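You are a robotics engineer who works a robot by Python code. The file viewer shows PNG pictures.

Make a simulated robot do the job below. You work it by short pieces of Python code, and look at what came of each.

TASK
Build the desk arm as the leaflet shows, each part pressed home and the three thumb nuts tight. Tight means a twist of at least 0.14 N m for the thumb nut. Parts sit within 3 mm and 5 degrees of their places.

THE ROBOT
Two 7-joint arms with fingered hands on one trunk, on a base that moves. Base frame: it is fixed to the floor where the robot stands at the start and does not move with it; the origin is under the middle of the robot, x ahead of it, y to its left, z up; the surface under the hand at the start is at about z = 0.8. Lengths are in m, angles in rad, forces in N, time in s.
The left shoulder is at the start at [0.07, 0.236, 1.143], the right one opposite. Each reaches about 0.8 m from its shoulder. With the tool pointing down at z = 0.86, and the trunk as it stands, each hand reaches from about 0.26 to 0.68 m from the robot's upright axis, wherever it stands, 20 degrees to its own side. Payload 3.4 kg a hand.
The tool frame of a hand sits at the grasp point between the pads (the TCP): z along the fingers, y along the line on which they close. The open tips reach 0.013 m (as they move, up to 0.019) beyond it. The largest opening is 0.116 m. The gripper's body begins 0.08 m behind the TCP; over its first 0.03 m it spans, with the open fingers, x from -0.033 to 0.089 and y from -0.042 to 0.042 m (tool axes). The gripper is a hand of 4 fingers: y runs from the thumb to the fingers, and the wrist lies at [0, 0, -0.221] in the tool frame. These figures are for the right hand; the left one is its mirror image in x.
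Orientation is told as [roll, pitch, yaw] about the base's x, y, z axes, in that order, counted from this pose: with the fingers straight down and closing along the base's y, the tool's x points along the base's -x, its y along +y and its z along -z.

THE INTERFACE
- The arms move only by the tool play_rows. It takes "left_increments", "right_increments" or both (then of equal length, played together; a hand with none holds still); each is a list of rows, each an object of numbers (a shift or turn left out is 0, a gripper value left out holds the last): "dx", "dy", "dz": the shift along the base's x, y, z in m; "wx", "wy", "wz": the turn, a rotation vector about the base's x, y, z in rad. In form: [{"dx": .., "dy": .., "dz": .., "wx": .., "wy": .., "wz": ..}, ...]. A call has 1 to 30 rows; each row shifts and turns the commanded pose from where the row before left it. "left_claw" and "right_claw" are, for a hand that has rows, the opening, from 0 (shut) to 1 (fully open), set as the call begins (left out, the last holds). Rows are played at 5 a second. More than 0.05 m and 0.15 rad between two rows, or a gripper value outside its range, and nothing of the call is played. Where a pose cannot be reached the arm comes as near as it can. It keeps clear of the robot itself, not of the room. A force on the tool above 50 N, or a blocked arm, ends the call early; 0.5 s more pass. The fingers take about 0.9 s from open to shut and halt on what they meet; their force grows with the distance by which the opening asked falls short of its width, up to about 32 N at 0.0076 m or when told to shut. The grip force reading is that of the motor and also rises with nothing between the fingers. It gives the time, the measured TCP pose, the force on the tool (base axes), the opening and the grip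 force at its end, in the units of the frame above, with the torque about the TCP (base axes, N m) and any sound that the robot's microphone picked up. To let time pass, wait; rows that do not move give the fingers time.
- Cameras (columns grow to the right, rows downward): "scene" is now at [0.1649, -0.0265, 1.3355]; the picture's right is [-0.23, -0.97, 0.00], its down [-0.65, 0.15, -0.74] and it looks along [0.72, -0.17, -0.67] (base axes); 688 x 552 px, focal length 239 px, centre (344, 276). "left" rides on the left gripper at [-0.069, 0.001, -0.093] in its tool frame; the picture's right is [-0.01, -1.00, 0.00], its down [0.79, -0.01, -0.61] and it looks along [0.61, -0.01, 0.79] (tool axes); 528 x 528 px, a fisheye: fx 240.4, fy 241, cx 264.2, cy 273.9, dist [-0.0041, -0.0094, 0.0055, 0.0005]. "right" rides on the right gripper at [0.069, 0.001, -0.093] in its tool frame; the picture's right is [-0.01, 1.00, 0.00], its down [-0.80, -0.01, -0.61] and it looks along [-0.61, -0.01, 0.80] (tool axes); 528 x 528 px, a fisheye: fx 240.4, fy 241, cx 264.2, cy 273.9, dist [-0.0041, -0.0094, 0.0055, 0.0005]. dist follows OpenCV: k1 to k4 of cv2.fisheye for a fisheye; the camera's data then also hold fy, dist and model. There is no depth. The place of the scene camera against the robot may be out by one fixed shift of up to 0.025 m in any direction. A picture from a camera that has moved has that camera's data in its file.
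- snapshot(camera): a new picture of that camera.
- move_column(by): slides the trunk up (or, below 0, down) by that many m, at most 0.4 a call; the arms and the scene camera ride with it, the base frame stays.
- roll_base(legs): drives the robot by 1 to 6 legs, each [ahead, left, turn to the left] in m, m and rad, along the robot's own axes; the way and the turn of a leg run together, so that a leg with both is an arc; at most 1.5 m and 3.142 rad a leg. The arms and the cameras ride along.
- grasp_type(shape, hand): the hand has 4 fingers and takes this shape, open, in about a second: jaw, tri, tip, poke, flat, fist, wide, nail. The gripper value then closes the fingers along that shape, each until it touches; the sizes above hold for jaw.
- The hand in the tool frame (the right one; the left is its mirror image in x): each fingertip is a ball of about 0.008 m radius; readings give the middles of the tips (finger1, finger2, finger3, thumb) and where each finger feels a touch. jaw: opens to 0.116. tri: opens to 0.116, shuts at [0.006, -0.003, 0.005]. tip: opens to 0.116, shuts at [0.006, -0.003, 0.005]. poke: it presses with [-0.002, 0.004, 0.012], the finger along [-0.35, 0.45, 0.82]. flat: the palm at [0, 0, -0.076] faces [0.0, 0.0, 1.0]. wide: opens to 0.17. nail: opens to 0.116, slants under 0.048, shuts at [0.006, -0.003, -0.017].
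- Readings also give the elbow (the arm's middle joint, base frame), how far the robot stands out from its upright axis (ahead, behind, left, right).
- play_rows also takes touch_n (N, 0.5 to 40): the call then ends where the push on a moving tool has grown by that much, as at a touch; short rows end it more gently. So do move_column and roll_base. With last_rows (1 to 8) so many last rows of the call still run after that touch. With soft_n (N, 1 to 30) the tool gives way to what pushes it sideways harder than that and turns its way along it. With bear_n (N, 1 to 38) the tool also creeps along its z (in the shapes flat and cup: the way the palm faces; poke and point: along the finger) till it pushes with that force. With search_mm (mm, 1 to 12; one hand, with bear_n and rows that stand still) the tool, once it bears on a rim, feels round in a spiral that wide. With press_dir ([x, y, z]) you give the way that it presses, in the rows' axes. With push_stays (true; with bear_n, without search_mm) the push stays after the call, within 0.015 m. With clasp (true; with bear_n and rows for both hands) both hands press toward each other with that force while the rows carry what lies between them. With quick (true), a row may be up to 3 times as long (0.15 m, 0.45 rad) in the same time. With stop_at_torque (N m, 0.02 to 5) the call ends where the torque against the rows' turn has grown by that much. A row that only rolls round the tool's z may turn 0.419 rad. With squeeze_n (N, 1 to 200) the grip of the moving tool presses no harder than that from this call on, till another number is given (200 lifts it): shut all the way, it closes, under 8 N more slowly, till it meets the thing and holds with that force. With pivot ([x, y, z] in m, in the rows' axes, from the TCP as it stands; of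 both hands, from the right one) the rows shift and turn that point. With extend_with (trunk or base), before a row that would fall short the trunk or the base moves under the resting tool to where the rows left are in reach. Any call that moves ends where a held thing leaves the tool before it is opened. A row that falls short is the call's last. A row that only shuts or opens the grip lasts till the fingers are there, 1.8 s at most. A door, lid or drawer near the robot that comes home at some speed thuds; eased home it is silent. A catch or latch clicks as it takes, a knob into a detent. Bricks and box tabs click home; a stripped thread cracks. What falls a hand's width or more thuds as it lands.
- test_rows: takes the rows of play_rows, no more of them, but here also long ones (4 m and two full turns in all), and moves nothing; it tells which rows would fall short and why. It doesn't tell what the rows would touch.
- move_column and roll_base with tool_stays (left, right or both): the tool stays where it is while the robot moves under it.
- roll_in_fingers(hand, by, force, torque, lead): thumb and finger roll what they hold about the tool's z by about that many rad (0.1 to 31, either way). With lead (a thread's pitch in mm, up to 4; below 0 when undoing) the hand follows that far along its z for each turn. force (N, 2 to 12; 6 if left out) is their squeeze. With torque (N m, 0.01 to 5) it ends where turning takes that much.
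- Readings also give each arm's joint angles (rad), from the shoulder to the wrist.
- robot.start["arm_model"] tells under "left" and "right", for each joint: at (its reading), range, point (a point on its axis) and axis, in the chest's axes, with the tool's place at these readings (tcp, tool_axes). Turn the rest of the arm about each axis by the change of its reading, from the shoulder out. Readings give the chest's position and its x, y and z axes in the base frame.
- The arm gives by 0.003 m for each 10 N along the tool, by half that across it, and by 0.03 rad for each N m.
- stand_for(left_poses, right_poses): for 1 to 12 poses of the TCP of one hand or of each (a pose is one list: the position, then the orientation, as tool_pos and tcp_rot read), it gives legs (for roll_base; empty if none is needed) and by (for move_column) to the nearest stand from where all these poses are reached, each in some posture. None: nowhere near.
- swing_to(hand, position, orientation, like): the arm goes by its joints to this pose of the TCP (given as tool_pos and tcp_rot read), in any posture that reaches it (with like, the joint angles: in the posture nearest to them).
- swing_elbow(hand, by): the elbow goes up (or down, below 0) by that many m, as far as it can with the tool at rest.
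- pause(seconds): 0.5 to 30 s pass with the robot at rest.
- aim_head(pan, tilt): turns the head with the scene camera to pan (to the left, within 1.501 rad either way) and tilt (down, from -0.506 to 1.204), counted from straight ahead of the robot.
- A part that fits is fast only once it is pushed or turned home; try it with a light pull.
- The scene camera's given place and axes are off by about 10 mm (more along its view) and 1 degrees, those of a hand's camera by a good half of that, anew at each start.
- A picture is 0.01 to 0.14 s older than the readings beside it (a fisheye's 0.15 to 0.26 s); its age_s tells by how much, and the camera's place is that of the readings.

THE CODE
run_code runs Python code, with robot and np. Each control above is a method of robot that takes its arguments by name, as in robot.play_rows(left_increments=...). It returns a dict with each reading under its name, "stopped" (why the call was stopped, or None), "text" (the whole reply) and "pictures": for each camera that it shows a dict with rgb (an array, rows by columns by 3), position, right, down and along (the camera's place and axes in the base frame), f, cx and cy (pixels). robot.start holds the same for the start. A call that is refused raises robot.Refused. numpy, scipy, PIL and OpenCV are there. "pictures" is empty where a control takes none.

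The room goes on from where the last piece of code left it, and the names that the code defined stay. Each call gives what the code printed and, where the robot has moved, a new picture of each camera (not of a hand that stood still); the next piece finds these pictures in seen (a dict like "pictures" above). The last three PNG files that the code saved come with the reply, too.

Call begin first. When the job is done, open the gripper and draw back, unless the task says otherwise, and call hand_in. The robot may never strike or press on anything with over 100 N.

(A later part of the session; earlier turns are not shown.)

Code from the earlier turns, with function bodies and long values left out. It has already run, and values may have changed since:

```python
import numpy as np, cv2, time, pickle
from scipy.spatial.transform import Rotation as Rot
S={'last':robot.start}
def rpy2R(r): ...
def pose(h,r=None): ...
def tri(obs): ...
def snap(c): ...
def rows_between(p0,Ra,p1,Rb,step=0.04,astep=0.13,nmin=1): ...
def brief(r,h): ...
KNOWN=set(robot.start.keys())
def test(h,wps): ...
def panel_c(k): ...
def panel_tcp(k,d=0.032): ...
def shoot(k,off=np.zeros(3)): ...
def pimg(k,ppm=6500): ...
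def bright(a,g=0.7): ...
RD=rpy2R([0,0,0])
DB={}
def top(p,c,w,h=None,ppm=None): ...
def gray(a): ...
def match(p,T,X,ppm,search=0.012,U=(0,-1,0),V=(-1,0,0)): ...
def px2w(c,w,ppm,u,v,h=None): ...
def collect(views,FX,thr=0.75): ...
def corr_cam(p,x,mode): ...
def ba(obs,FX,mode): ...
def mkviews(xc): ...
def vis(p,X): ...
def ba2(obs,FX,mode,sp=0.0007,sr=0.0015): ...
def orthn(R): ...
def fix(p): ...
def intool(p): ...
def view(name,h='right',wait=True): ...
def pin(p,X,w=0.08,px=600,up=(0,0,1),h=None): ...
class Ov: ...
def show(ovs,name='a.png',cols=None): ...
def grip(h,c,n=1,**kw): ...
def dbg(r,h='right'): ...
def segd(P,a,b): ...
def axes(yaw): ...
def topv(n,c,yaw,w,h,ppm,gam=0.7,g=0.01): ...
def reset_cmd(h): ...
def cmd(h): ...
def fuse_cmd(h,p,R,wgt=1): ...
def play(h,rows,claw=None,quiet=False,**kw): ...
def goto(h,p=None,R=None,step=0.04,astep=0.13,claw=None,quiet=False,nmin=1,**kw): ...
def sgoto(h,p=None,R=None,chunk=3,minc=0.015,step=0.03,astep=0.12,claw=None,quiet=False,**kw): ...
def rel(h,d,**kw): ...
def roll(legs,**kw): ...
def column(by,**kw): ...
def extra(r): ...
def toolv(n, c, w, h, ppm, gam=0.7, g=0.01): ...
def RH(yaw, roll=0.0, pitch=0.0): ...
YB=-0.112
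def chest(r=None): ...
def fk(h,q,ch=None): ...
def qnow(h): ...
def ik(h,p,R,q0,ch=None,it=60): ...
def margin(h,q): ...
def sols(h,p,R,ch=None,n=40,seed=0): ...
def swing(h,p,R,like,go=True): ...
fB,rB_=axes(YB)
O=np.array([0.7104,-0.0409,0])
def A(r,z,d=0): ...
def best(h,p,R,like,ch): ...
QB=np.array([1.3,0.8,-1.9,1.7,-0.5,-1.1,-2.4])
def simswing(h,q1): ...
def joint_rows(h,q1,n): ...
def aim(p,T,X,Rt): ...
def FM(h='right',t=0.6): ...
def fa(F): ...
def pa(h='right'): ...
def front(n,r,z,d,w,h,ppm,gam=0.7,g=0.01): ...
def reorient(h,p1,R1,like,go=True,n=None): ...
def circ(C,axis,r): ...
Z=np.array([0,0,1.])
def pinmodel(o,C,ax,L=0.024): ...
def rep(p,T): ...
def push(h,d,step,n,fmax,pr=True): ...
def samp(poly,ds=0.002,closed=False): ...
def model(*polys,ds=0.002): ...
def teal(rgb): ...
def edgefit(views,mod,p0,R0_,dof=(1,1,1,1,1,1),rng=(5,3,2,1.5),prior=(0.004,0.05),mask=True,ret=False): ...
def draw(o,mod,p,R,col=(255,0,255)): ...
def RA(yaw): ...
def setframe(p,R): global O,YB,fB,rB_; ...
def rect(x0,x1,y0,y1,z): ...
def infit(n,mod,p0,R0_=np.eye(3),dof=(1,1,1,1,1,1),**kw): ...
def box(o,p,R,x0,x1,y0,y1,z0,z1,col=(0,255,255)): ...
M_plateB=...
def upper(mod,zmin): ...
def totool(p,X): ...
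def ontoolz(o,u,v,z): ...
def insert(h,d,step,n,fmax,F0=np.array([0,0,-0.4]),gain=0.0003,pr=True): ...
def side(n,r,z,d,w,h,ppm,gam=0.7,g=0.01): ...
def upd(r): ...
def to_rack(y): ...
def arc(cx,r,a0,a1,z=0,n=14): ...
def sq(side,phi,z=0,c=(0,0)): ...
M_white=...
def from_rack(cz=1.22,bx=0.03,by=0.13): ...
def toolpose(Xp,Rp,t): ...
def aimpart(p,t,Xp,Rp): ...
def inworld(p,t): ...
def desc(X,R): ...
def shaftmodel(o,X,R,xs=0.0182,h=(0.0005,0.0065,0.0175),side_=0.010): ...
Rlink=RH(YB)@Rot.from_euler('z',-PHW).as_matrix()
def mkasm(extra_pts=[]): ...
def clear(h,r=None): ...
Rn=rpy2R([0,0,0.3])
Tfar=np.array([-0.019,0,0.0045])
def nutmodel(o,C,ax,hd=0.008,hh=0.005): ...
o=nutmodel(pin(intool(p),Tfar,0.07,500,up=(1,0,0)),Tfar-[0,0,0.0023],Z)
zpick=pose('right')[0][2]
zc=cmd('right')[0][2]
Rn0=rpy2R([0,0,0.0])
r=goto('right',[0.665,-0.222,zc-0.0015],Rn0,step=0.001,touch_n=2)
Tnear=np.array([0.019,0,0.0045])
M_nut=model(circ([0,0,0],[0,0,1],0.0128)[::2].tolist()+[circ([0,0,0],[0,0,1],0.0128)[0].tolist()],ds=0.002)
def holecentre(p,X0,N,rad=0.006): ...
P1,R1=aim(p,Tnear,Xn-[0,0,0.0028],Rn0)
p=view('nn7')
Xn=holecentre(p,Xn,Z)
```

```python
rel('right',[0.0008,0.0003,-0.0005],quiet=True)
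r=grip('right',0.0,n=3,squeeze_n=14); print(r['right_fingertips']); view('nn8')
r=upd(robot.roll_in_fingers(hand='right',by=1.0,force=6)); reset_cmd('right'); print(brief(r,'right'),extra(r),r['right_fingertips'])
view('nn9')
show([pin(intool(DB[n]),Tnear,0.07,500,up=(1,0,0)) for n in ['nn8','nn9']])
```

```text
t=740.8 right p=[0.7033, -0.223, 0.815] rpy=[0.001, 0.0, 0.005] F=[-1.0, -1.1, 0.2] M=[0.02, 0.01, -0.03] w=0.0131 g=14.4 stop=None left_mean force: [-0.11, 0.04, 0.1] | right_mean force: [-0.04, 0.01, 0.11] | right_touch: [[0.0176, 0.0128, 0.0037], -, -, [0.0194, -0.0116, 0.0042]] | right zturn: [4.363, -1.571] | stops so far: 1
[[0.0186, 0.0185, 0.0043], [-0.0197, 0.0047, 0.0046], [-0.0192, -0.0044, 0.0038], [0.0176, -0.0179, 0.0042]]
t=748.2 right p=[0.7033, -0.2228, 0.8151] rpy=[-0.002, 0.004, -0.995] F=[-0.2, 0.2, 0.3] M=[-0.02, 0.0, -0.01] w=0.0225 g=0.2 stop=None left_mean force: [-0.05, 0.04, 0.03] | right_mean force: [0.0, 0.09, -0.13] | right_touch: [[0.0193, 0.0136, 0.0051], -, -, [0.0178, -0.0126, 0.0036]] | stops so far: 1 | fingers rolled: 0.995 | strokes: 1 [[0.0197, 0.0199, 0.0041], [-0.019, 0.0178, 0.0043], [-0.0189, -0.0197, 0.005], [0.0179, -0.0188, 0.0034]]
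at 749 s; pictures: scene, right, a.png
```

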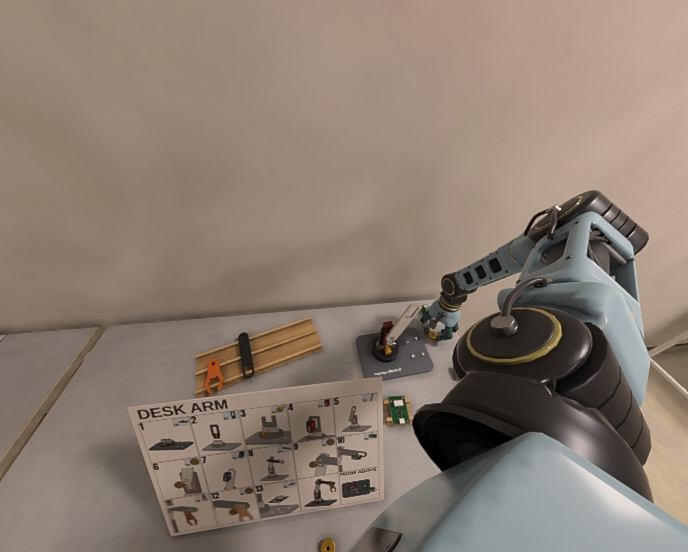

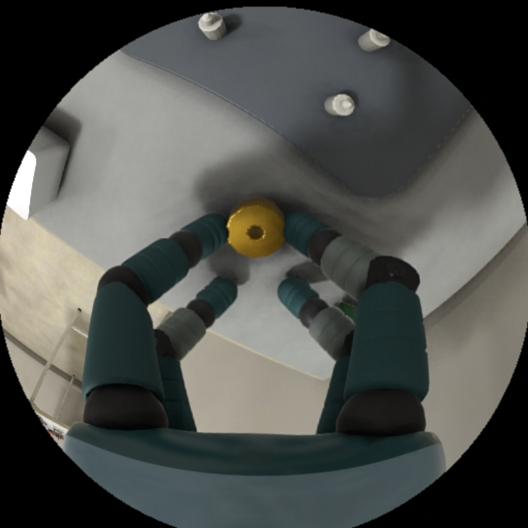

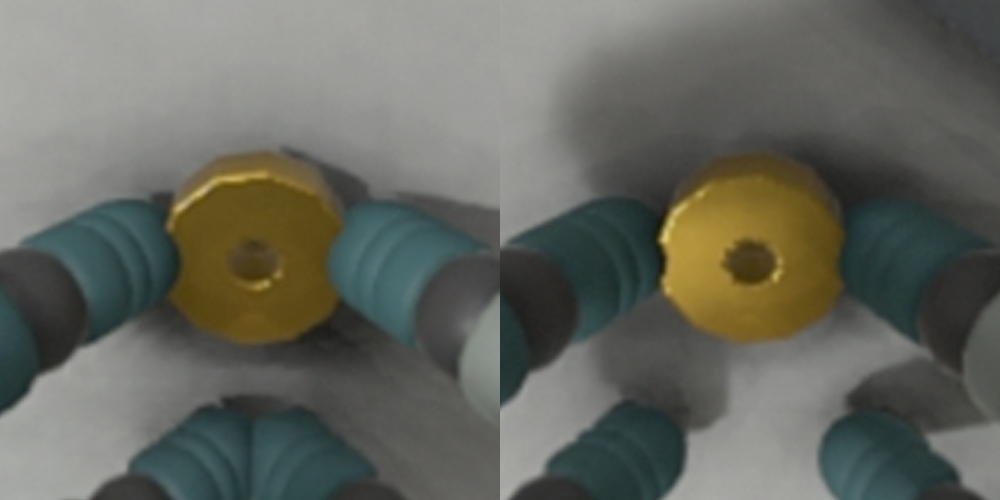

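```python
grip('right',0.36,n=2,quiet=True)
rel('right',[0,0,0.02],step=0.008,quiet=True)
p=view('nn10'); Xn=p['fp']+p['fR']@[0.019,0,0];Xn[2]=0.814
Xn=holecentre(p,Xn,Z);print(Xn)
Rn1=rpy2R([0,0,-0.3])
P1,R1=aim(p,[0,0,0.0045],Xn-[0,0,0.003],Rn1)
goto('right',P1+[0,0,0.02],R1,quiet=True)
goto('right',P1+[0,0,0.006],R1,step=0.008,quiet=True,touch_n=3)
goto('right',P1,R1,step=0.002,touch_n=2.5); p=view('nn11'); Xn=holecentre(p,Xn,Z); print(totool(p,Xn),p['fp'])
r=grip('right',0.0,n=3,squeeze_n=14); print(r['right_fingertips']); p=view('nn12')
show([nutmodel(pin(intool(DB[n]),[0,0,0.004],0.07,500,up=(1,0,0)),np.array([0,0,0.0017]),Z) for n in ['nn11','nn12']])
```

```text
[ 0.6924 -0.2069  0.814 ]
t=755.5 right p=[0.6931, -0.2077, 0.8171] rpy=[-0.002, -0.003, -0.301] F=[-0.4, 0.1, 0.4] M=[0.0, -0.01, -0.02] w=0.0427 g=0.1 stop=None right_touch: [[0.0216, 0.0361, 0.0054], -, -, -] | right zturn: [4.014, -1.92] | stops so far: 1
[0.0007 0.0004 0.0024] [ 0.693  -0.2073  0.8164]
t=758.6 right p=[0.6929, -0.2076, 0.817] rpy=[-0.002, -0.004, -0.303] F=[0.2, -0.5, 0.8] M=[0.01, 0.03, -0.05] w=0.0 g=14.0 stop=None left_mean force: [0.03, 0.23, -0.14] | right_mean force: [0.27, -0.16, 0.21] | right zturn: [4.014, -1.92] | stops so far: 1
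[[0.0189, 0.0024, 0.004], [-0.0189, 0.005, 0.0046], [-0.0187, -0.0008, 0.0026], [0.0196, -0.0051, 0.0031]]
at 759 s; pictures: scene, right, a.png
```

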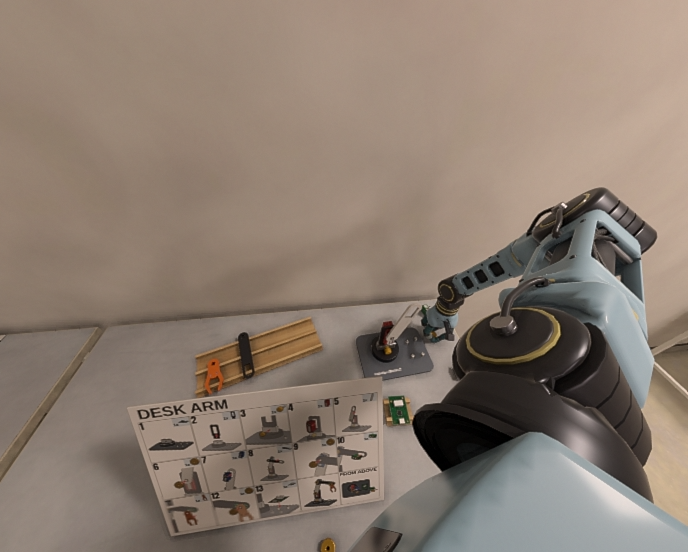

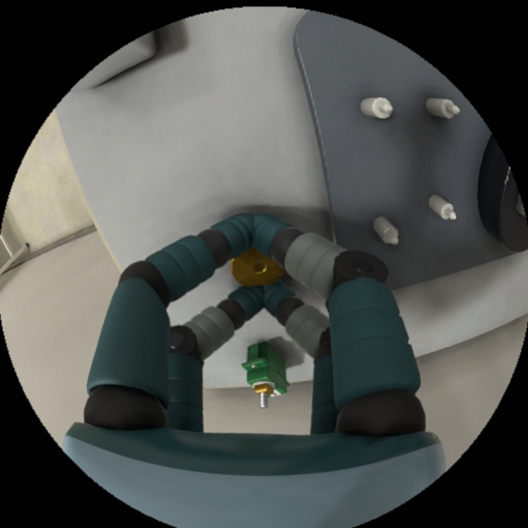

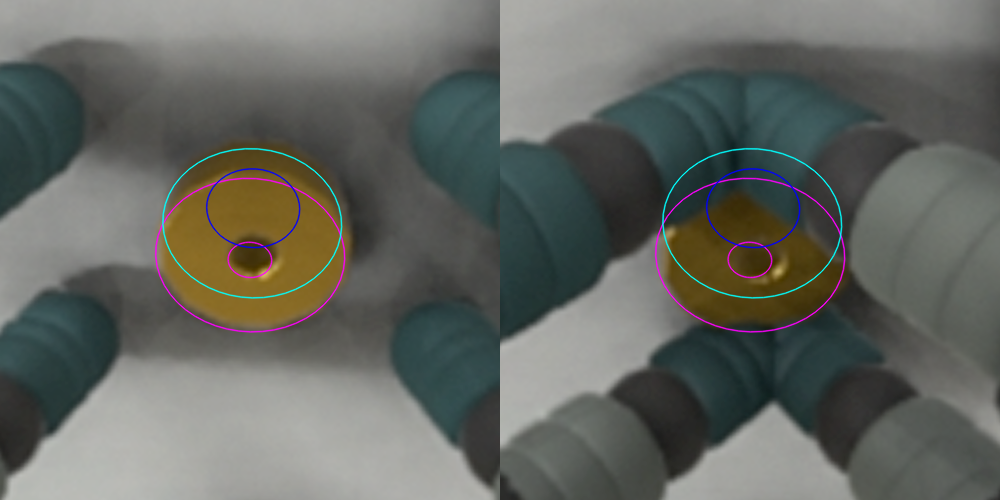

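```python
def nutfit(p,X0,N=Z):
    N=np.asarray(N,float);U=np.cross(N,[0.3,0.5,0.8]);U/=np.linalg.norm(U);R=np.column_stack([U,np.cross(N,U),N])
    X=holecentre(p,X0,N)
    # use only the rim half away from the camera (true silhouette of the top face)
    d=X-p['position'];d-=N*(d@N);d/=np.linalg.norm(d)
    k=(M_nut[0]@R.T)@d>-0.004
    X2,_=edgefit([p],(M_nut[0][k],M_nut[1][k]),X,R,(1,1,0,0,0,0),rng=(2,1.5));return X2
def picknut(X0,R,tag):
    P0=np.array([X0[0],X0[1],0.84])-R@Tnear
    sgoto('right',P0,R,quiet=True,claw=0.32,minc=0.005); p=view(tag+'a')
    X=nutfit(p,np.array([X0[0],X0[1],0.814]));print('nut',X)
    P1,R1=aim(p,Tnear,X-[0,0,0.003],R)
    goto('right',P1+[0,0,0.006],R1,step=0.008,quiet=True,touch_n=3)
    goto('right',P1,R1,step=0.002,touch_n=2.5); p=view(tag+'b'); X=nutfit(p,X); t=totool(p,X); print('in tool',t,p['fp'])
    rel('right',p['fR']@[t[0]-0.019,t[1]-0.0003,0]+[0,0,0.8160-p['fp'][2]]*np.array([0,0,0.6]),quiet=True)
    r=grip('right',0.0,n=3,squeeze_n=20); print(r['right_fingertips'])
    rel('right',[0,0,0.024],step=0.008,quiet=True); p=view(tag+'c')
    t=totool(p,nutfit(p,p['fp']+p['fR']@[0.019,0,0.0018],-p['fR'][:,2])); print('held',t)
    show([nutmodel(pin(intool(DB[tag+k]),Tnear,0.06,500,up=(1,0,0)),t,Z) for k in 'bc']); return t
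grip('right',0.30,n=2,quiet=True)
rel('right',[0,0,0.025],step=0.008,quiet=True)
tn=picknut([0.6924,-0.2075],rpy2R([0,0,-0.04]),'na')
```

```text
fit dx [-0.68 -0.42  0.  ] mm rot [0. 0. 0.] deg n 28 / 28 med px 0.14
nut [ 0.6931 -0.2075  0.814 ]
t=765.5 right p=[0.712, -0.2084, 0.8158] rpy=[0.007, 0.002, -0.037] F=[0.2, -0.2, -0.4] M=[0.01, 0.01, 0.0] w=0.0376 g=0.1 stop=None right zturn: [4.363, -1.571] | stops so far: 1
fit dx [-0.47 -0.25  0.  ] mm rot [0. 0. 0.] deg n 29 / 29 med px 0.34
in tool [0.0193 0.0007 0.0018] [ 0.7123 -0.2085  0.8157]
t=768.1 right p=[0.7122, -0.2083, 0.8158] rpy=[0.006, 0.003, -0.036] F=[0.1, 0.3, 0.7] M=[0.04, 0.02, 0.0] w=0.0137 g=8.7 stop=None left_mean force: [-0.2, 0.11, -0.13] | right_mean force: [-0.16, 0.14, 0.06] | right_touch: [[0.0193, 0.0117, 0.0043], -, -, [0.0187, -0.0128, 0.0041]] | right zturn: [4.363, -1.571] | stops so far: 1
[[0.0193, 0.0177, 0.0042], [-0.0182, 0.0063, 0.004], [-0.0189, -0.0067, 0.0044], [0.0195, -0.0178, 0.0042]]
fit dx [-0.25 -0.57  0.  ] mm rot [0. 0. 0.] deg n 16 / 28 med px 0.15
held [0.0187 0.0006 0.0018]
at 770 s; pictures: scene, right, a.png
```

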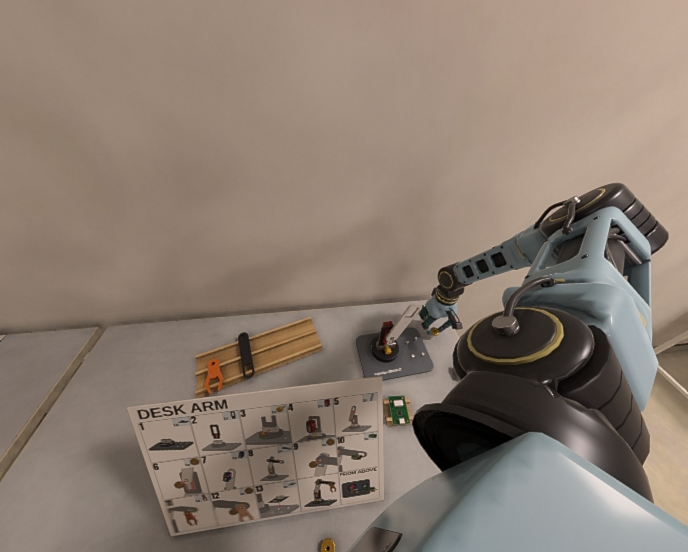

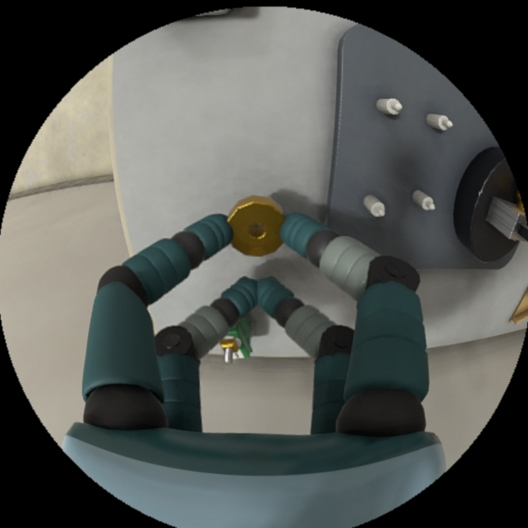

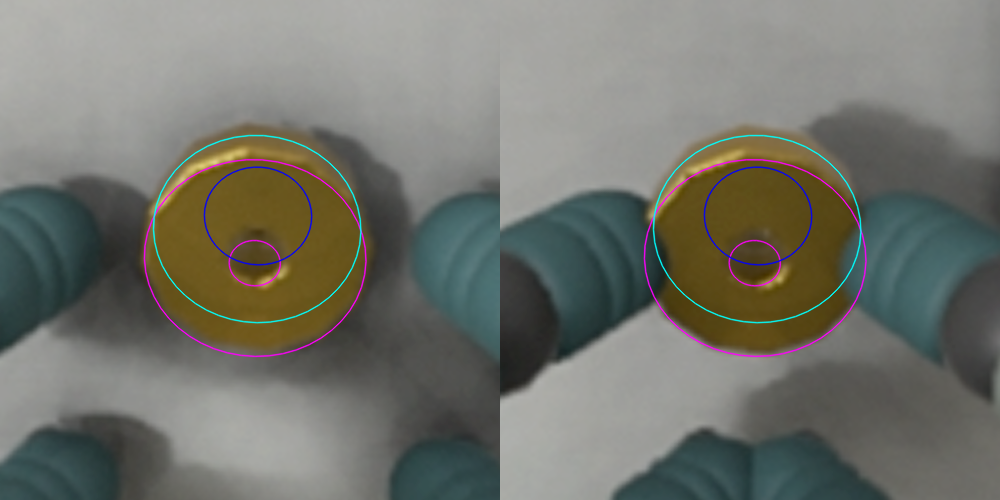

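```python
tn=np.array([0.0193,0.0005,0.0018])
sgoto('right',[0.70,-0.23,0.92],RD,quiet=True)
sgoto('right',[0.58,-0.27,0.97],RD)
roll([[0,0,-0.644]],tool_stays='right')
column(-0.09,tool_stays='right')
sgoto('right',[0.62,-0.27,0.99],RD,quiet=True)
roll([[-0.10,0,0]],tool_stays='right')
roll([[-0.11,-0.02,0]])
upd(robot.aim_head(pan=-0.2,tilt=0.7))
reorient('right',[0.59,-0.27,0.99],RH(YB,0.1),QB)
```

```text
t=772.8 right p=[0.5784, -0.27, 0.9697] rpy=[-0.005, 0.001, -0.004] F=[-0.6, -0.2, 0.7] M=[0.01, -0.02, -0.01] w=0.0139 g=19.8 stop=None right_touch: [[0.0187, 0.0128, 0.0041], -, -, [0.0185, -0.0117, 0.0045]] | right zturn: [5.236, -1.396] | stops so far: 1 {'up': 0.191, 'fore': 0.306, 'hand': 0.285, 'cam': 0.301, 'wz': 0.335, 'aF': 0.182, 'aH': 0.146, 'aC': 0.202}
base [0.1894, 0.1547, 0.008] None right_touch: [[0.0196, 0.0122, 0.0032], -, -, [0.0189, -0.0124, 0.004]] | stops so far: 1
chest [0.1911, 0.1553, 1.216] None right_touch: [[0.0186, 0.0117, 0.0046], -, -, [0.0188, -0.0129, 0.004]] | stops so far: 1
base [0.0867, 0.1587, 0.01] None right_touch: [[0.019, 0.0123, 0.0037], -, -, [0.0182, -0.0125, 0.004]] | stops so far: 1
base [-0.0202, 0.1339, 0.008] None right_touch: [[0.0196, 0.0119, 0.0047], -, -, [0.0193, -0.0131, 0.0045]] | stops so far: 1
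q1 [ 1.33  1.29 -2.    1.72 -0.97 -0.82 -2.08] err 0.0
leaf 0.161 asm 0.184 wrist z 0.979 every row is in reach
t=796.3 right p=[0.5916, -0.2722, 0.9882] rpy=[-1.579, 1.471, 1.528] F=[-0.2, 0.7, -0.3] M=[0.03, 0.03, 0.0] w=0.0141 g=20.4 stop=None right_touch: [[0.0197, 0.0119, 0.0046], -, -, [0.0189, -0.0133, 0.004]] | right zturn: [5.061, -1.047] | stops so far: 1
[ 1.375  1.29  -2.063  1.719 -0.976 -0.834 -2.061]
at 796 s; pictures: scene, right, left
```

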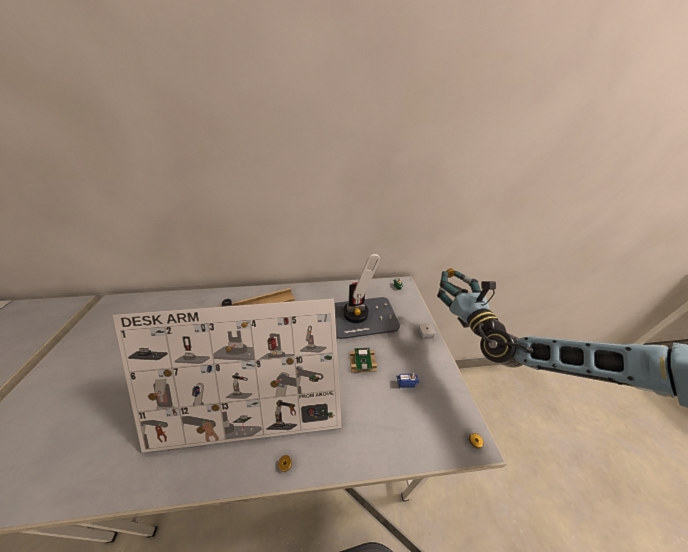

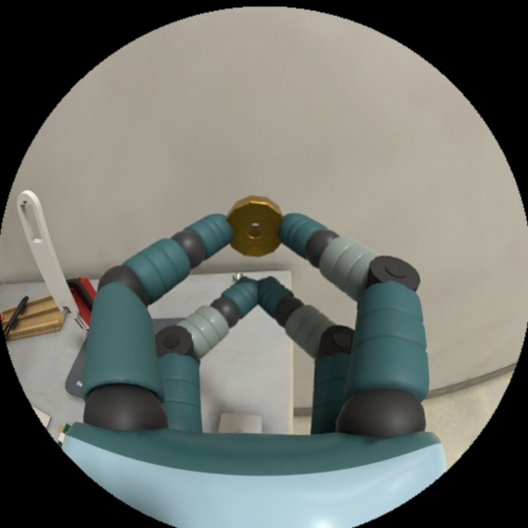

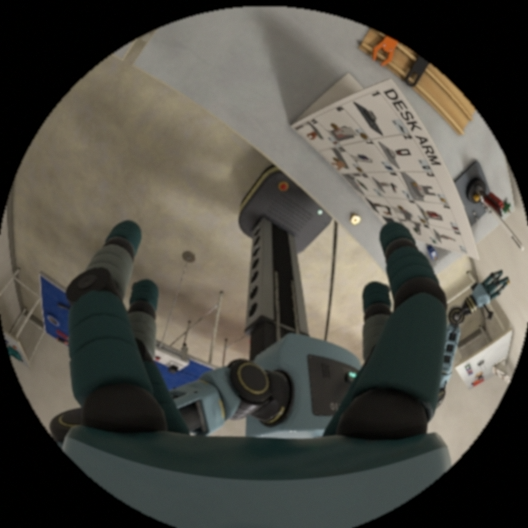

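```python
KNOWN.add('stops so far')
sgoto('right',A(0.05,0.93,-0.09),RH(YB),quiet=True)
sgoto('right',A(0.0,0.918,-0.085)-RH(YB)@tn,RH(YB)); p=view('z1')
Xw,Rw=edgefit([p],M_white,A(0.0005,0.918,-0.0225),Rlink,(1,1,1,0,1,1)); print(desc(Xw,Rw))
pp,RR=edgefit([p],M_plateB,O,RA(YB),(1,1,0,0,0,1))
def studmodel(o,X,R,L=0.0115): 
    o.line(circ(X-L*R[:,2],R[:,2],0.003),(0,255,0));o.line(circ(X,R[:,2],0.003),(0,255,255));return o
o=studmodel(draw(pin(p,Xw,0.06,700),M_white,Xw,Rw),Xw,Rw)
show([o,nutmodel(pin(intool(p),Tnear,0.06,500,up=(1,0,0)),tn,Z)])
```

```text
t=801.8 right p=[0.591, -0.036, 0.8985] rpy=[-1.713, 1.567, 1.394] F=[-0.7, -0.3, -0.3] M=[0.0, 0.02, 0.0] w=0.0141 g=20.2 stop=None right_touch: [[0.0186, 0.0119, 0.0037], -, -, [0.0189, -0.0131, 0.004]] | right zturn: [5.934, -0.873] {'up': 0.297, 'fore': 0.05, 'hand': 0.046, 'cam': 0.081, 'wz': 0.042, 'aF': 0.235, 'aH': 0.13, 'aC': 0.134}
fit dx [-1.22  0.79 -1.65] mm rot [0.   1.66 0.28] deg n 138 / 264 med px 0.11
r=0.9 d=-24.1 z=916.6 roll=15.58 pitch_up=1.66 yaw_left=0.00
fit dx [ 0.3  -0.97  0.  ] mm rot [0.   0.   0.25] deg n 62 / 125 med px 0.23
at 802 s; pictures: scene, right, a.png
```

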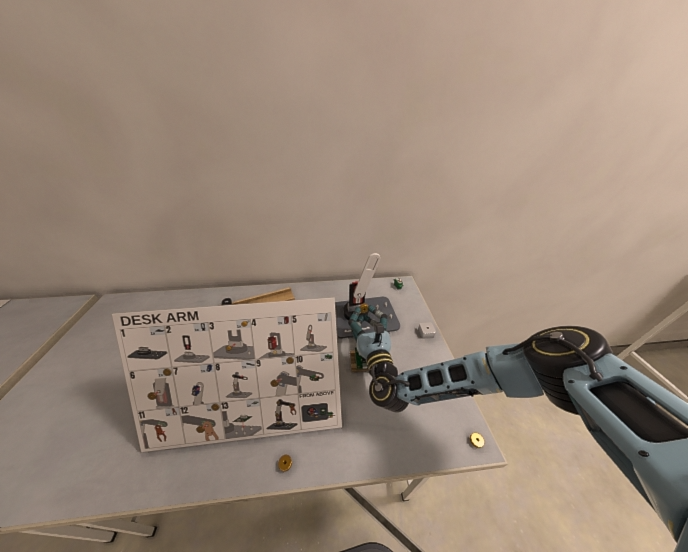

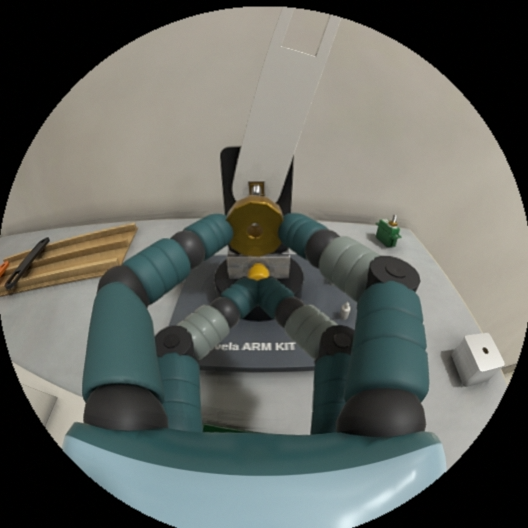

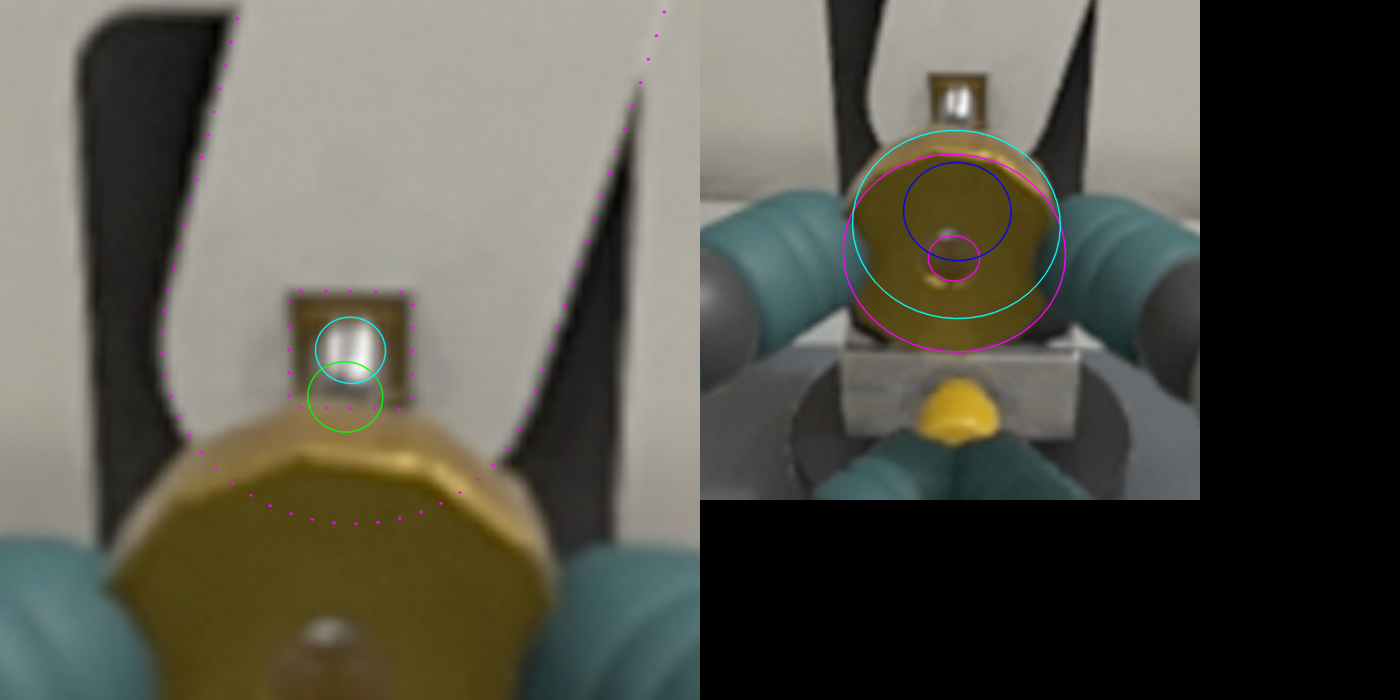

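```python
P1,R1=aim(p,tn,A(0.0008,0.9168,-0.053),RH(YB,0,0.012))
goto('right',P1,R1,step=0.008,quiet=True); p=view('z2'); print('nut face',rep(p,tn))
X_,R_=edgefit([p],(M_white[0][M_white[0][:,0]>0.02],M_white[1][M_white[0][:,0]>0.02]),Xw,Rw,(0,1,0,0,0,0)); print(desc(X_,R_))
r=insert('right',fB,0.001,22,3.0,F0=np.array([0,0,-0.2]))
p=view('z3'); print('nut face',rep(p,tn))
show([nutmodel(pin(intool(DB[n]),Tnear,0.07,600,up=(1,0,0)),tn,Z) for n in ['z2','z3']])
```

```text
nut face [ 0.0007 -0.0523  0.9191]
fit dx [ 0.   -0.91  0.  ] mm rot [0. 0. 0.] deg n 69 / 198 med px 0.17
r=0.1 d=-24.1 z=916.9 roll=15.58 pitch_up=1.66 yaw_left=0.00
0 [-0.0004 -0.0525  0.8981] [0.1 0.2 0.2] [-0.03, 0.01, -0.01]  
1 [-0.0011 -0.0514  0.8982] [ 0.4 -0.  -0.1] [0.01, 0.0, -0.01]  
2 [-0.0008 -0.0504  0.8998] [-0.3 -0.2 -0.1] [0.03, 0.0, 0.01]  
3 [-0.0003 -0.0486  0.8983] [-0.2 -0.2  0.1] [0.02, 0.0, 0.01]  
4 [-0.001  -0.0493  0.8979] [-0.1 -0.   0.2] [0.0, 0.01, -0.02]  
5 [-0.0012 -0.0476  0.8983] [ 0.  -0.3 -0.2] [-0.03, 0.01, 0.03]  
6 [-0.0014 -0.047   0.8993] [ 0.2 -0.4  0. ] [-0.05, 0.02, 0.02]  
7 [-0.0013 -0.046   0.8992] [ 0.5 -0.2 -0. ] [0.03, 0.02, -0.01]  
8 [-0.001  -0.0449  0.8989] [ 0.1 -0.3 -0.1] [-0.01, 0.02, 0.01]  
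9 [-0.0008 -0.0446  0.9   ] [ 0.7 -0.5  0.2] [0.03, 0.04, 0.01]  
10 [-0.0017 -0.0432  0.8984] [ 0.7 -0.7  0.7] [-0.02, -0.01, 0.01]  
11 [-0.0017 -0.0429  0.8985] [ 0.3 -0.2  0.4] [0.0, -0.01, -0.01]  
12 [-0.0007 -0.0401  0.9003] [ 0.2 -0.3  0.1] [0.01, 0.02, 0.01]  
13 [-0.001  -0.0396  0.9001] [ 1.1 -1.   1.8] [-0.02, 0.01, -0.01]  
14 [-0.0007 -0.0401  0.9002] [ 0.2 -2.4  1. ] [0.02, -0.03, -0.04]  
15 [-0.0006 -0.0398  0.9004] [ 0.2 -3.2  0.2] [0.0, -0.08, -0.05]  
nut face [-0.0002 -0.038   0.9198]
at 828 s; pictures: scene, right, a.png
```

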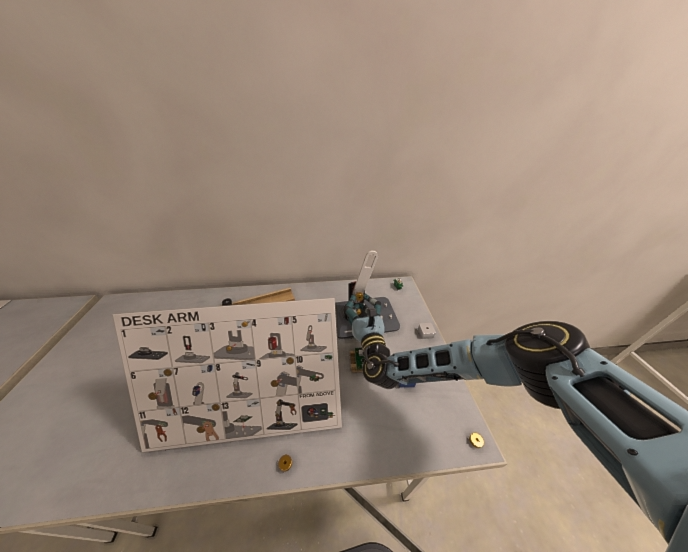

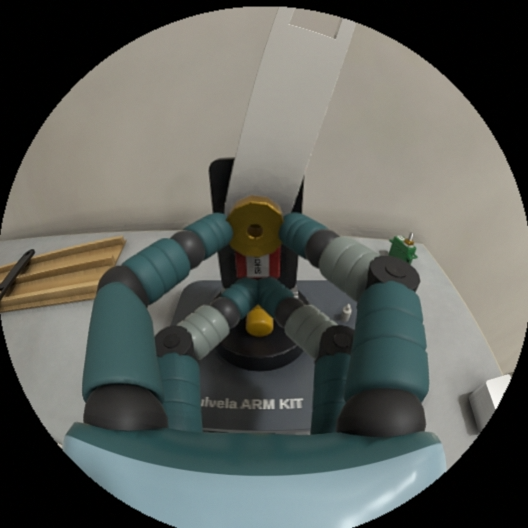

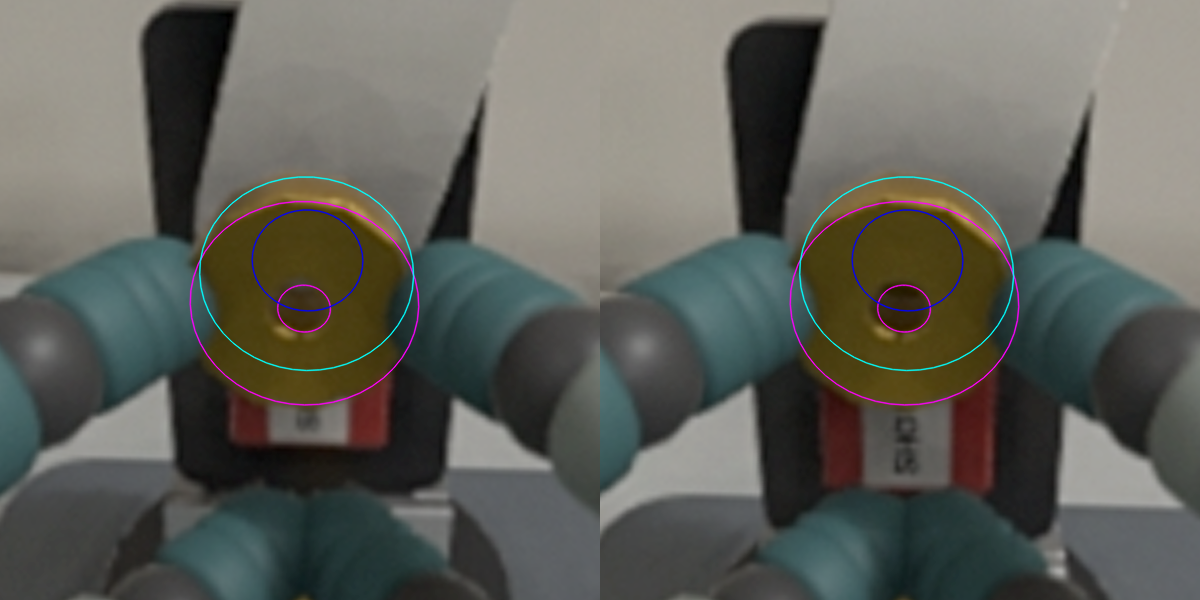

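```python
def nutpos(t=None):
    p,R=pose('right'); d=p+R@(tn if t is None else t)-O; return np.round(np.array([d@rB_,d@fB,d[2]])*1000,1)
def rollang():
    R=pose('right')[1];x=R[:,0];return float(np.arctan2(x@rB_,x[2]))
def nuttorque(r):
    R=pose('right')[1];F=np.array(r['right_wrist_force']);M=np.array(r['right_moment'])
    return float((M-np.cross(R@tn,F))@R[:,2])
def turn(ang,step=0.14,feed=0.0,quiet=False,**kw):
    p,R=cmd('right');ax=R[:,2];n=max(1,int(np.ceil(abs(ang)/step)))
    rows=[dict(zip(['dx','dy','dz','wx','wy','wz'],map(float,np.r_[ax*feed/n,ax*ang/n]))) for i in range(n)]
    r=play('right',rows,quiet=True,pivot=[float(x) for x in R@tn],**kw)
    if not quiet: print('t',r['time'],'roll',round(rollang(),2),'nut',nutpos(),'F',fa(np.array(r['right_wrist_force'])),'T',round(nuttorque(r),3),'j7',qnow('right')[6],'w',r['right_gripper_width'],r['stopped'] or '', 'REACH' if 'out of reach' in r['text'] else '')
    return r
for i in range(5):
    r=turn(0.7,bear_n=3)
    if r['stopped']: break
print(extra(r));p=view('z4')
show([nutmodel(pin(intool(DB[n]),Tnear,0.07,600,up=(1,0,0)),tn,Z) for n in ['z4']])
```

```text
t 829.1 roll 0.69 nut [ -1.1 -36.8 919. ] F [-0.3 -2.5 -1.3] T -0.041 j7 -1.813 w 0.014  
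t 830.7 roll 1.4 nut [ -1.3 -37.8 919.2] F [-0.7 -3.2 -2.3] T -0.063 j7 -1.23 w 0.014  
t 832.3 roll 2.1 nut [ -1.4 -37.5 918.4] F [-0.5 -2.7 -1.8] T -0.018 j7 -0.651 w 0.014  
t 834.0 roll 2.8 nut [ -0.5 -37.1 919. ] F [-0.4 -1.6 -0.1] T -0.062 j7 -0.042 w 0.014  
t 835.6 roll -2.78 nut [ -1.  -35.4 919. ] F [ 0.3 -0.9  2.4] T -0.004 j7 0.595 w 0.014  
right_touch: [[0.0187, 0.0123, 0.0037], -, -, [0.0189, -0.0131, 0.0031]] | right zturn: [3.316, -4.363]
at 836 s; pictures: scene, right, a.png
```

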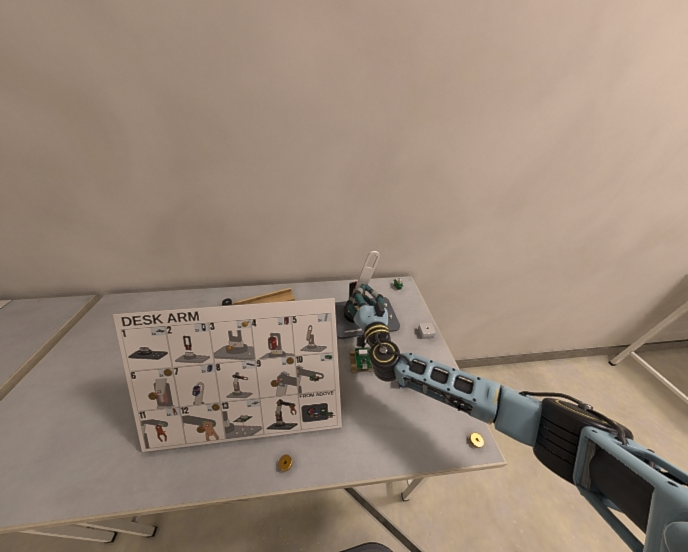

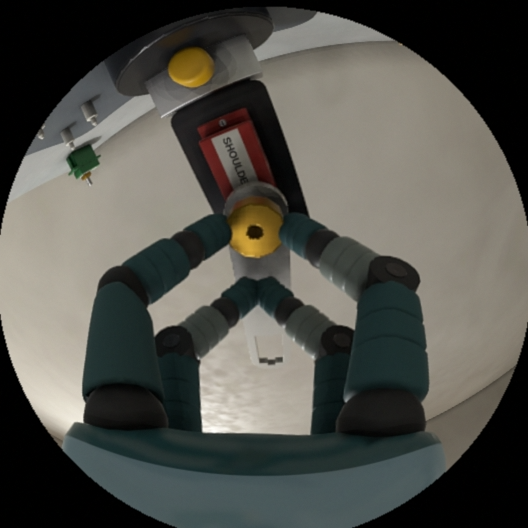

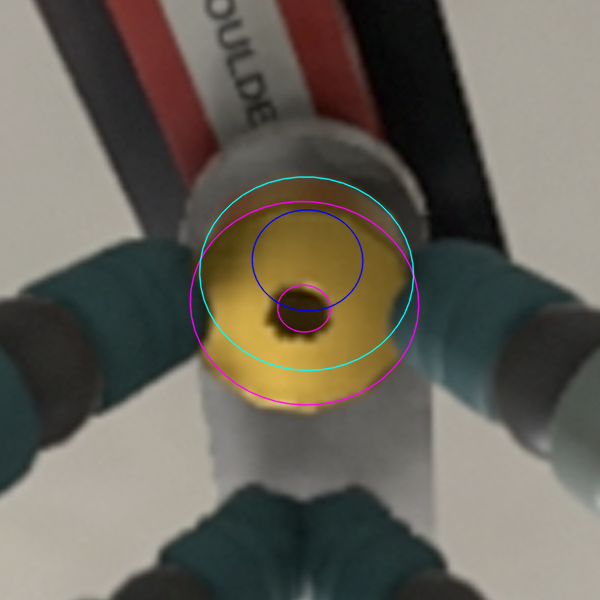

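```python
for i in range(3):
    r=turn(0.7,bear_n=3,stop_at_torque=0.15)
    if r['stopped']: break
print(fa(FM()),nutpos())
for i in range(10):
    r=play('right',[dict(zip(['dx','dy','dz'],map(float,-0.001*fB)))]+[{}]*3,quiet=True);F=np.array(r['right_mean force']);print(nutpos(),fa(F))
    if F@fB>2: break
```

```text
t 837.6 roll -2.09 nut [  0.4 -35.7 919.2] F [-0.1 -1.2  1.7] T 0.009 j7 1.253 w 0.014  
t 839.2 roll -1.38 nut [  0.  -36.5 920.2] F [ 0.8 -1.4  3.2] T -0.013 j7 1.941 w 0.014  
t 840.7 roll -0.69 nut [ -1.  -35.7 919.3] F [ 1.8 -3.2  2.9] T -0.05 j7 2.623 w 0.014  
[ 0.8 -3.   2.6] [ -1.1 -35.7 919.3]
[ -0.1 -36.6 917.8] [ 0.7 -1.2  2.4]
[ -0.3 -37.9 918.6] [ 1.2 -0.3  1. ]
[ -0.2 -37.9 918.7] [ 0.2  0.1 -0.2]
[ -1.5 -39.1 918.6] [ 0.5  0.3 -0.6]
[ -1.2 -39.  917.8] [ 0.3  0.9 -1.2]
[  0.2 -40.7 918.2] [ 0.1  1.  -1.8]
[ -0.3 -40.6 917.7] [ 0.   1.3 -1.6]
[ -0.9 -42.1 917.4] [ 0.1  3.1 -1.7]
at 849 s; pictures: scene, right
```

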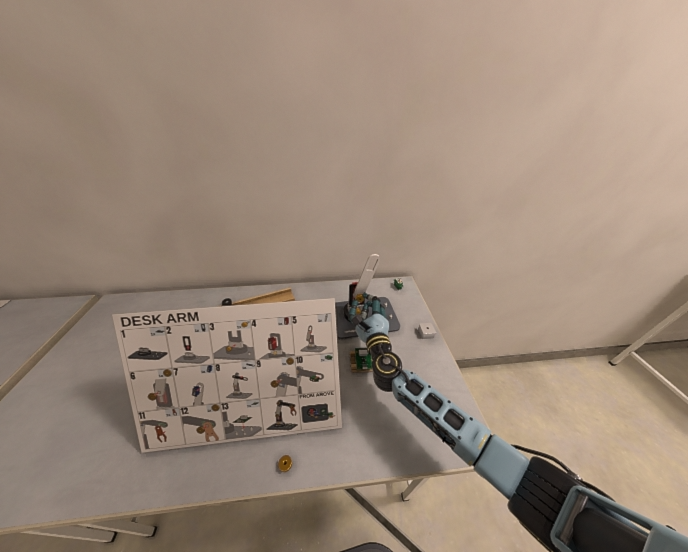

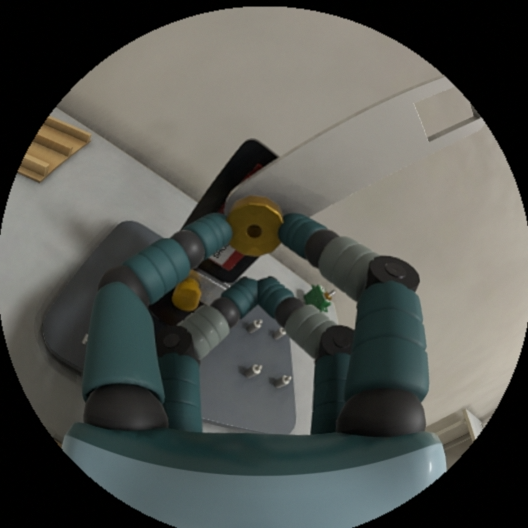

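```python
print(S['last']['right_elbow'],qnow('right'))
rel('right',0.002*fB+[0,0,-0.0006],quiet=True); print(fa(FM()),nutpos())
NS={'roll':5.59,'pitch':-0.015}
def Rnut(a): return RH(YB,a,NS['pitch'])
def orbit(X,a0,a1,step=0.14,quiet=True,**kw):
    """move the pinch point to X while rolling from a0 to a1 (free air)"""
    p0,Ra=cmd('right');X0=p0+Ra@tn;n=max(1,int(np.ceil(abs(a1-a0)/step)));rows=[];e0=Rot.from_matrix(Ra@Rnut(a0).T).as_rotvec()
    for i in range(1,n+1):
        s=i/n;R=Rot.from_rotvec(e0*(1-s)).as_matrix()@Rnut(a0+(a1-a0)*s);p=X0+(X-X0)*s-R@tn
        rows+=rows_between(p0,Ra,p,R,0.05,0.15);p0,Ra=p,R
    NS['roll']=a1
    return play('right',rows,quiet=quiet,**kw)
def nutX(): p,R=pose('right');return p+R@tn
Xn=nutX()
grip('right',0.33,n=2,quiet=True)
rel('right',-0.004*fB,quiet=True)
orbit(Xn-0.004*fB,5.59,-0.3); p=view('z5'); print(nutpos(),S['last']['right_elbow'],qnow('right'))
Xh=holecentre(p,Xn,fB); print('hole',desc(Xh,RH(YB)))
X_,R_=edgefit([p],(M_white[0][M_white[0][:,0]>0.02],M_white[1][M_white[0][:,0]>0.02]),Xw,Rw,(0,1,1,0,1,0)); print(desc(X_,R_))
show([nutmodel(pin(intool(p),Tnear,0.07,600,up=(1,0,0)),totool(p,Xn),Z)])
```

```text
[0.1447, -0.1764, 0.9639] [ 0.272  0.337 -0.611  1.422 -1.26  -0.569  2.608]
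[ 0.7  0.7 -0.9] [ -1.2 -40.8 917.9]
[ -1.9 -45.1 918.5] [0.2573, -0.2249, 1.0797] [ 1.028  0.574 -1.833  1.382 -0.749 -1.155 -2.765]
hole r=-0.3 d=-40.8 z=916.4 roll=0.00 pitch_up=0.00 yaw_left=0.00
fit dx [ 0.   -1.59  0.34] mm rot [0.   0.38 0.  ] deg n 75 / 198 med px 0.17
r=-0.6 d=-23.8 z=917.0 roll=15.58 pitch_up=2.04 yaw_left=0.00
at 862 s; pictures: scene, right, a.png
```

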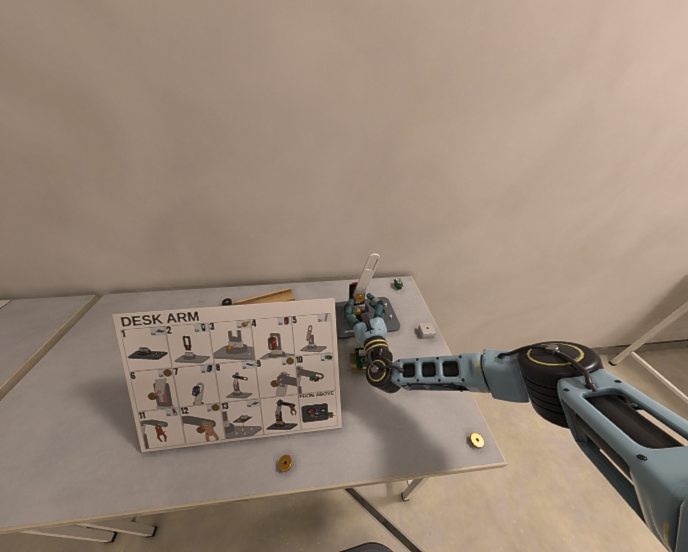

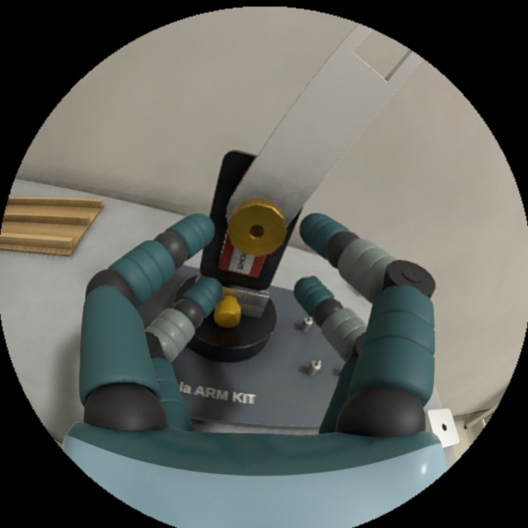

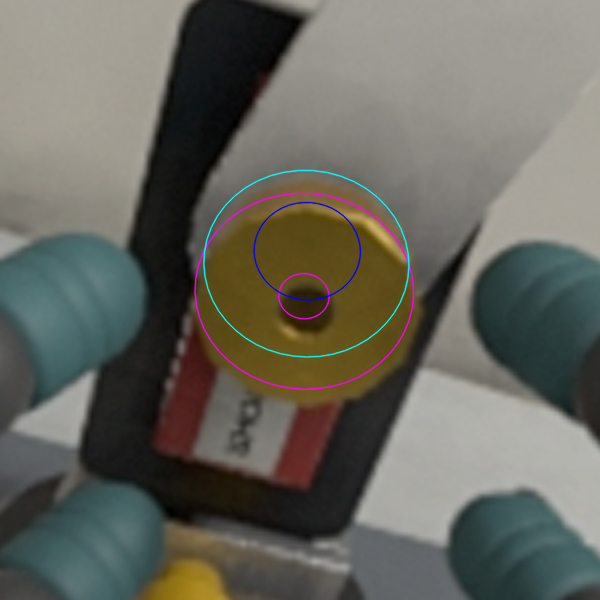

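```python
def regrip(p,Xface,sq=24):
    P1,R1=aim(p,tn,Xface,Rnut(NS['roll']))
    goto('right',P1,R1,step=0.003,quiet=True,touch_n=3)
    r=grip('right',0.0,n=4,squeeze_n=sq,quiet=True); print('grip',nutpos(),fa(np.array(r['right_mean force'])),r['right_gripper_width'],r['right_grip_force'],r.get('right_touch'))
def stroke(total=4.8,chunk=0.8,pitch=0.002,tq=0.12):
    done=0
    while done<total-1e-6:
        a0=rollang()
        r=turn(chunk,feed=pitch*chunk/(2*np.pi),stop_at_torque=tq); da=(rollang()-a0+1)%(2*np.pi)-1
        done+=chunk;NS['roll']+=da
        if r['stopped']: return r
        F=np.array(r['right_wrist_force']);Fl=F-(F@fB)*fB
        if np.linalg.norm(Fl)>2: rel('right',np.clip(0.0003*Fl,-0.001,0.001),quiet=True)
    return r
Xh=holecentre(p,A(-0.0003,0.9168,-0.0418),fB); print(desc(Xh,RH(YB)))
regrip(p,Xh); p=view('z6')
show([nutmodel(pin(intool(p),Tnear,0.07,500,up=(1,0,0)),tn,Z)])
r=stroke()
```

```text
r=-0.4 d=-41.8 z=916.9 roll=0.00 pitch_up=0.00 yaw_left=0.00
grip [  0.3 -41.8 916.1] [ 0.1  0.4 -0.1] 0.015 10.7 [[0.0206, 0.0127, 0.006], None, None, [0.0201, -0.0135, 0.0044]]
t 867.3 roll 0.5 nut [ -1.4 -39.6 916.7] F [ 1.2  0.2 -0.7] T -0.016 j7 -2.054 w 0.015  
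t 868.9 roll 1.3 nut [ -1.6 -40.9 916.6] F [ 0.1  1.  -0.2] T -0.046 j7 -1.37 w 0.015  
t 870.6 roll 2.1 nut [ -0.8 -41.4 920.9] F [-2.   1.2  3.2] T -0.047 j7 -0.67 w 0.0149  
t 873.2 roll 2.89 nut [ -0.3 -41.7 921.3] F [2.1 2.  8. ] T -0.043 j7 0.04 w 0.0148  
t 875.8 roll -2.59 nut [  1.6 -40.2 921.8] F [2.4 2.1 5.3] T -0.025 j7 0.808 w 0.0148  
t 878.4 roll -1.79 nut [  2.4 -39.8 919.5] F [ 2.1  2.5 -1.2] T -0.039 j7 1.607 w 0.0144
at 879 s; pictures: scene, right, a.png
```

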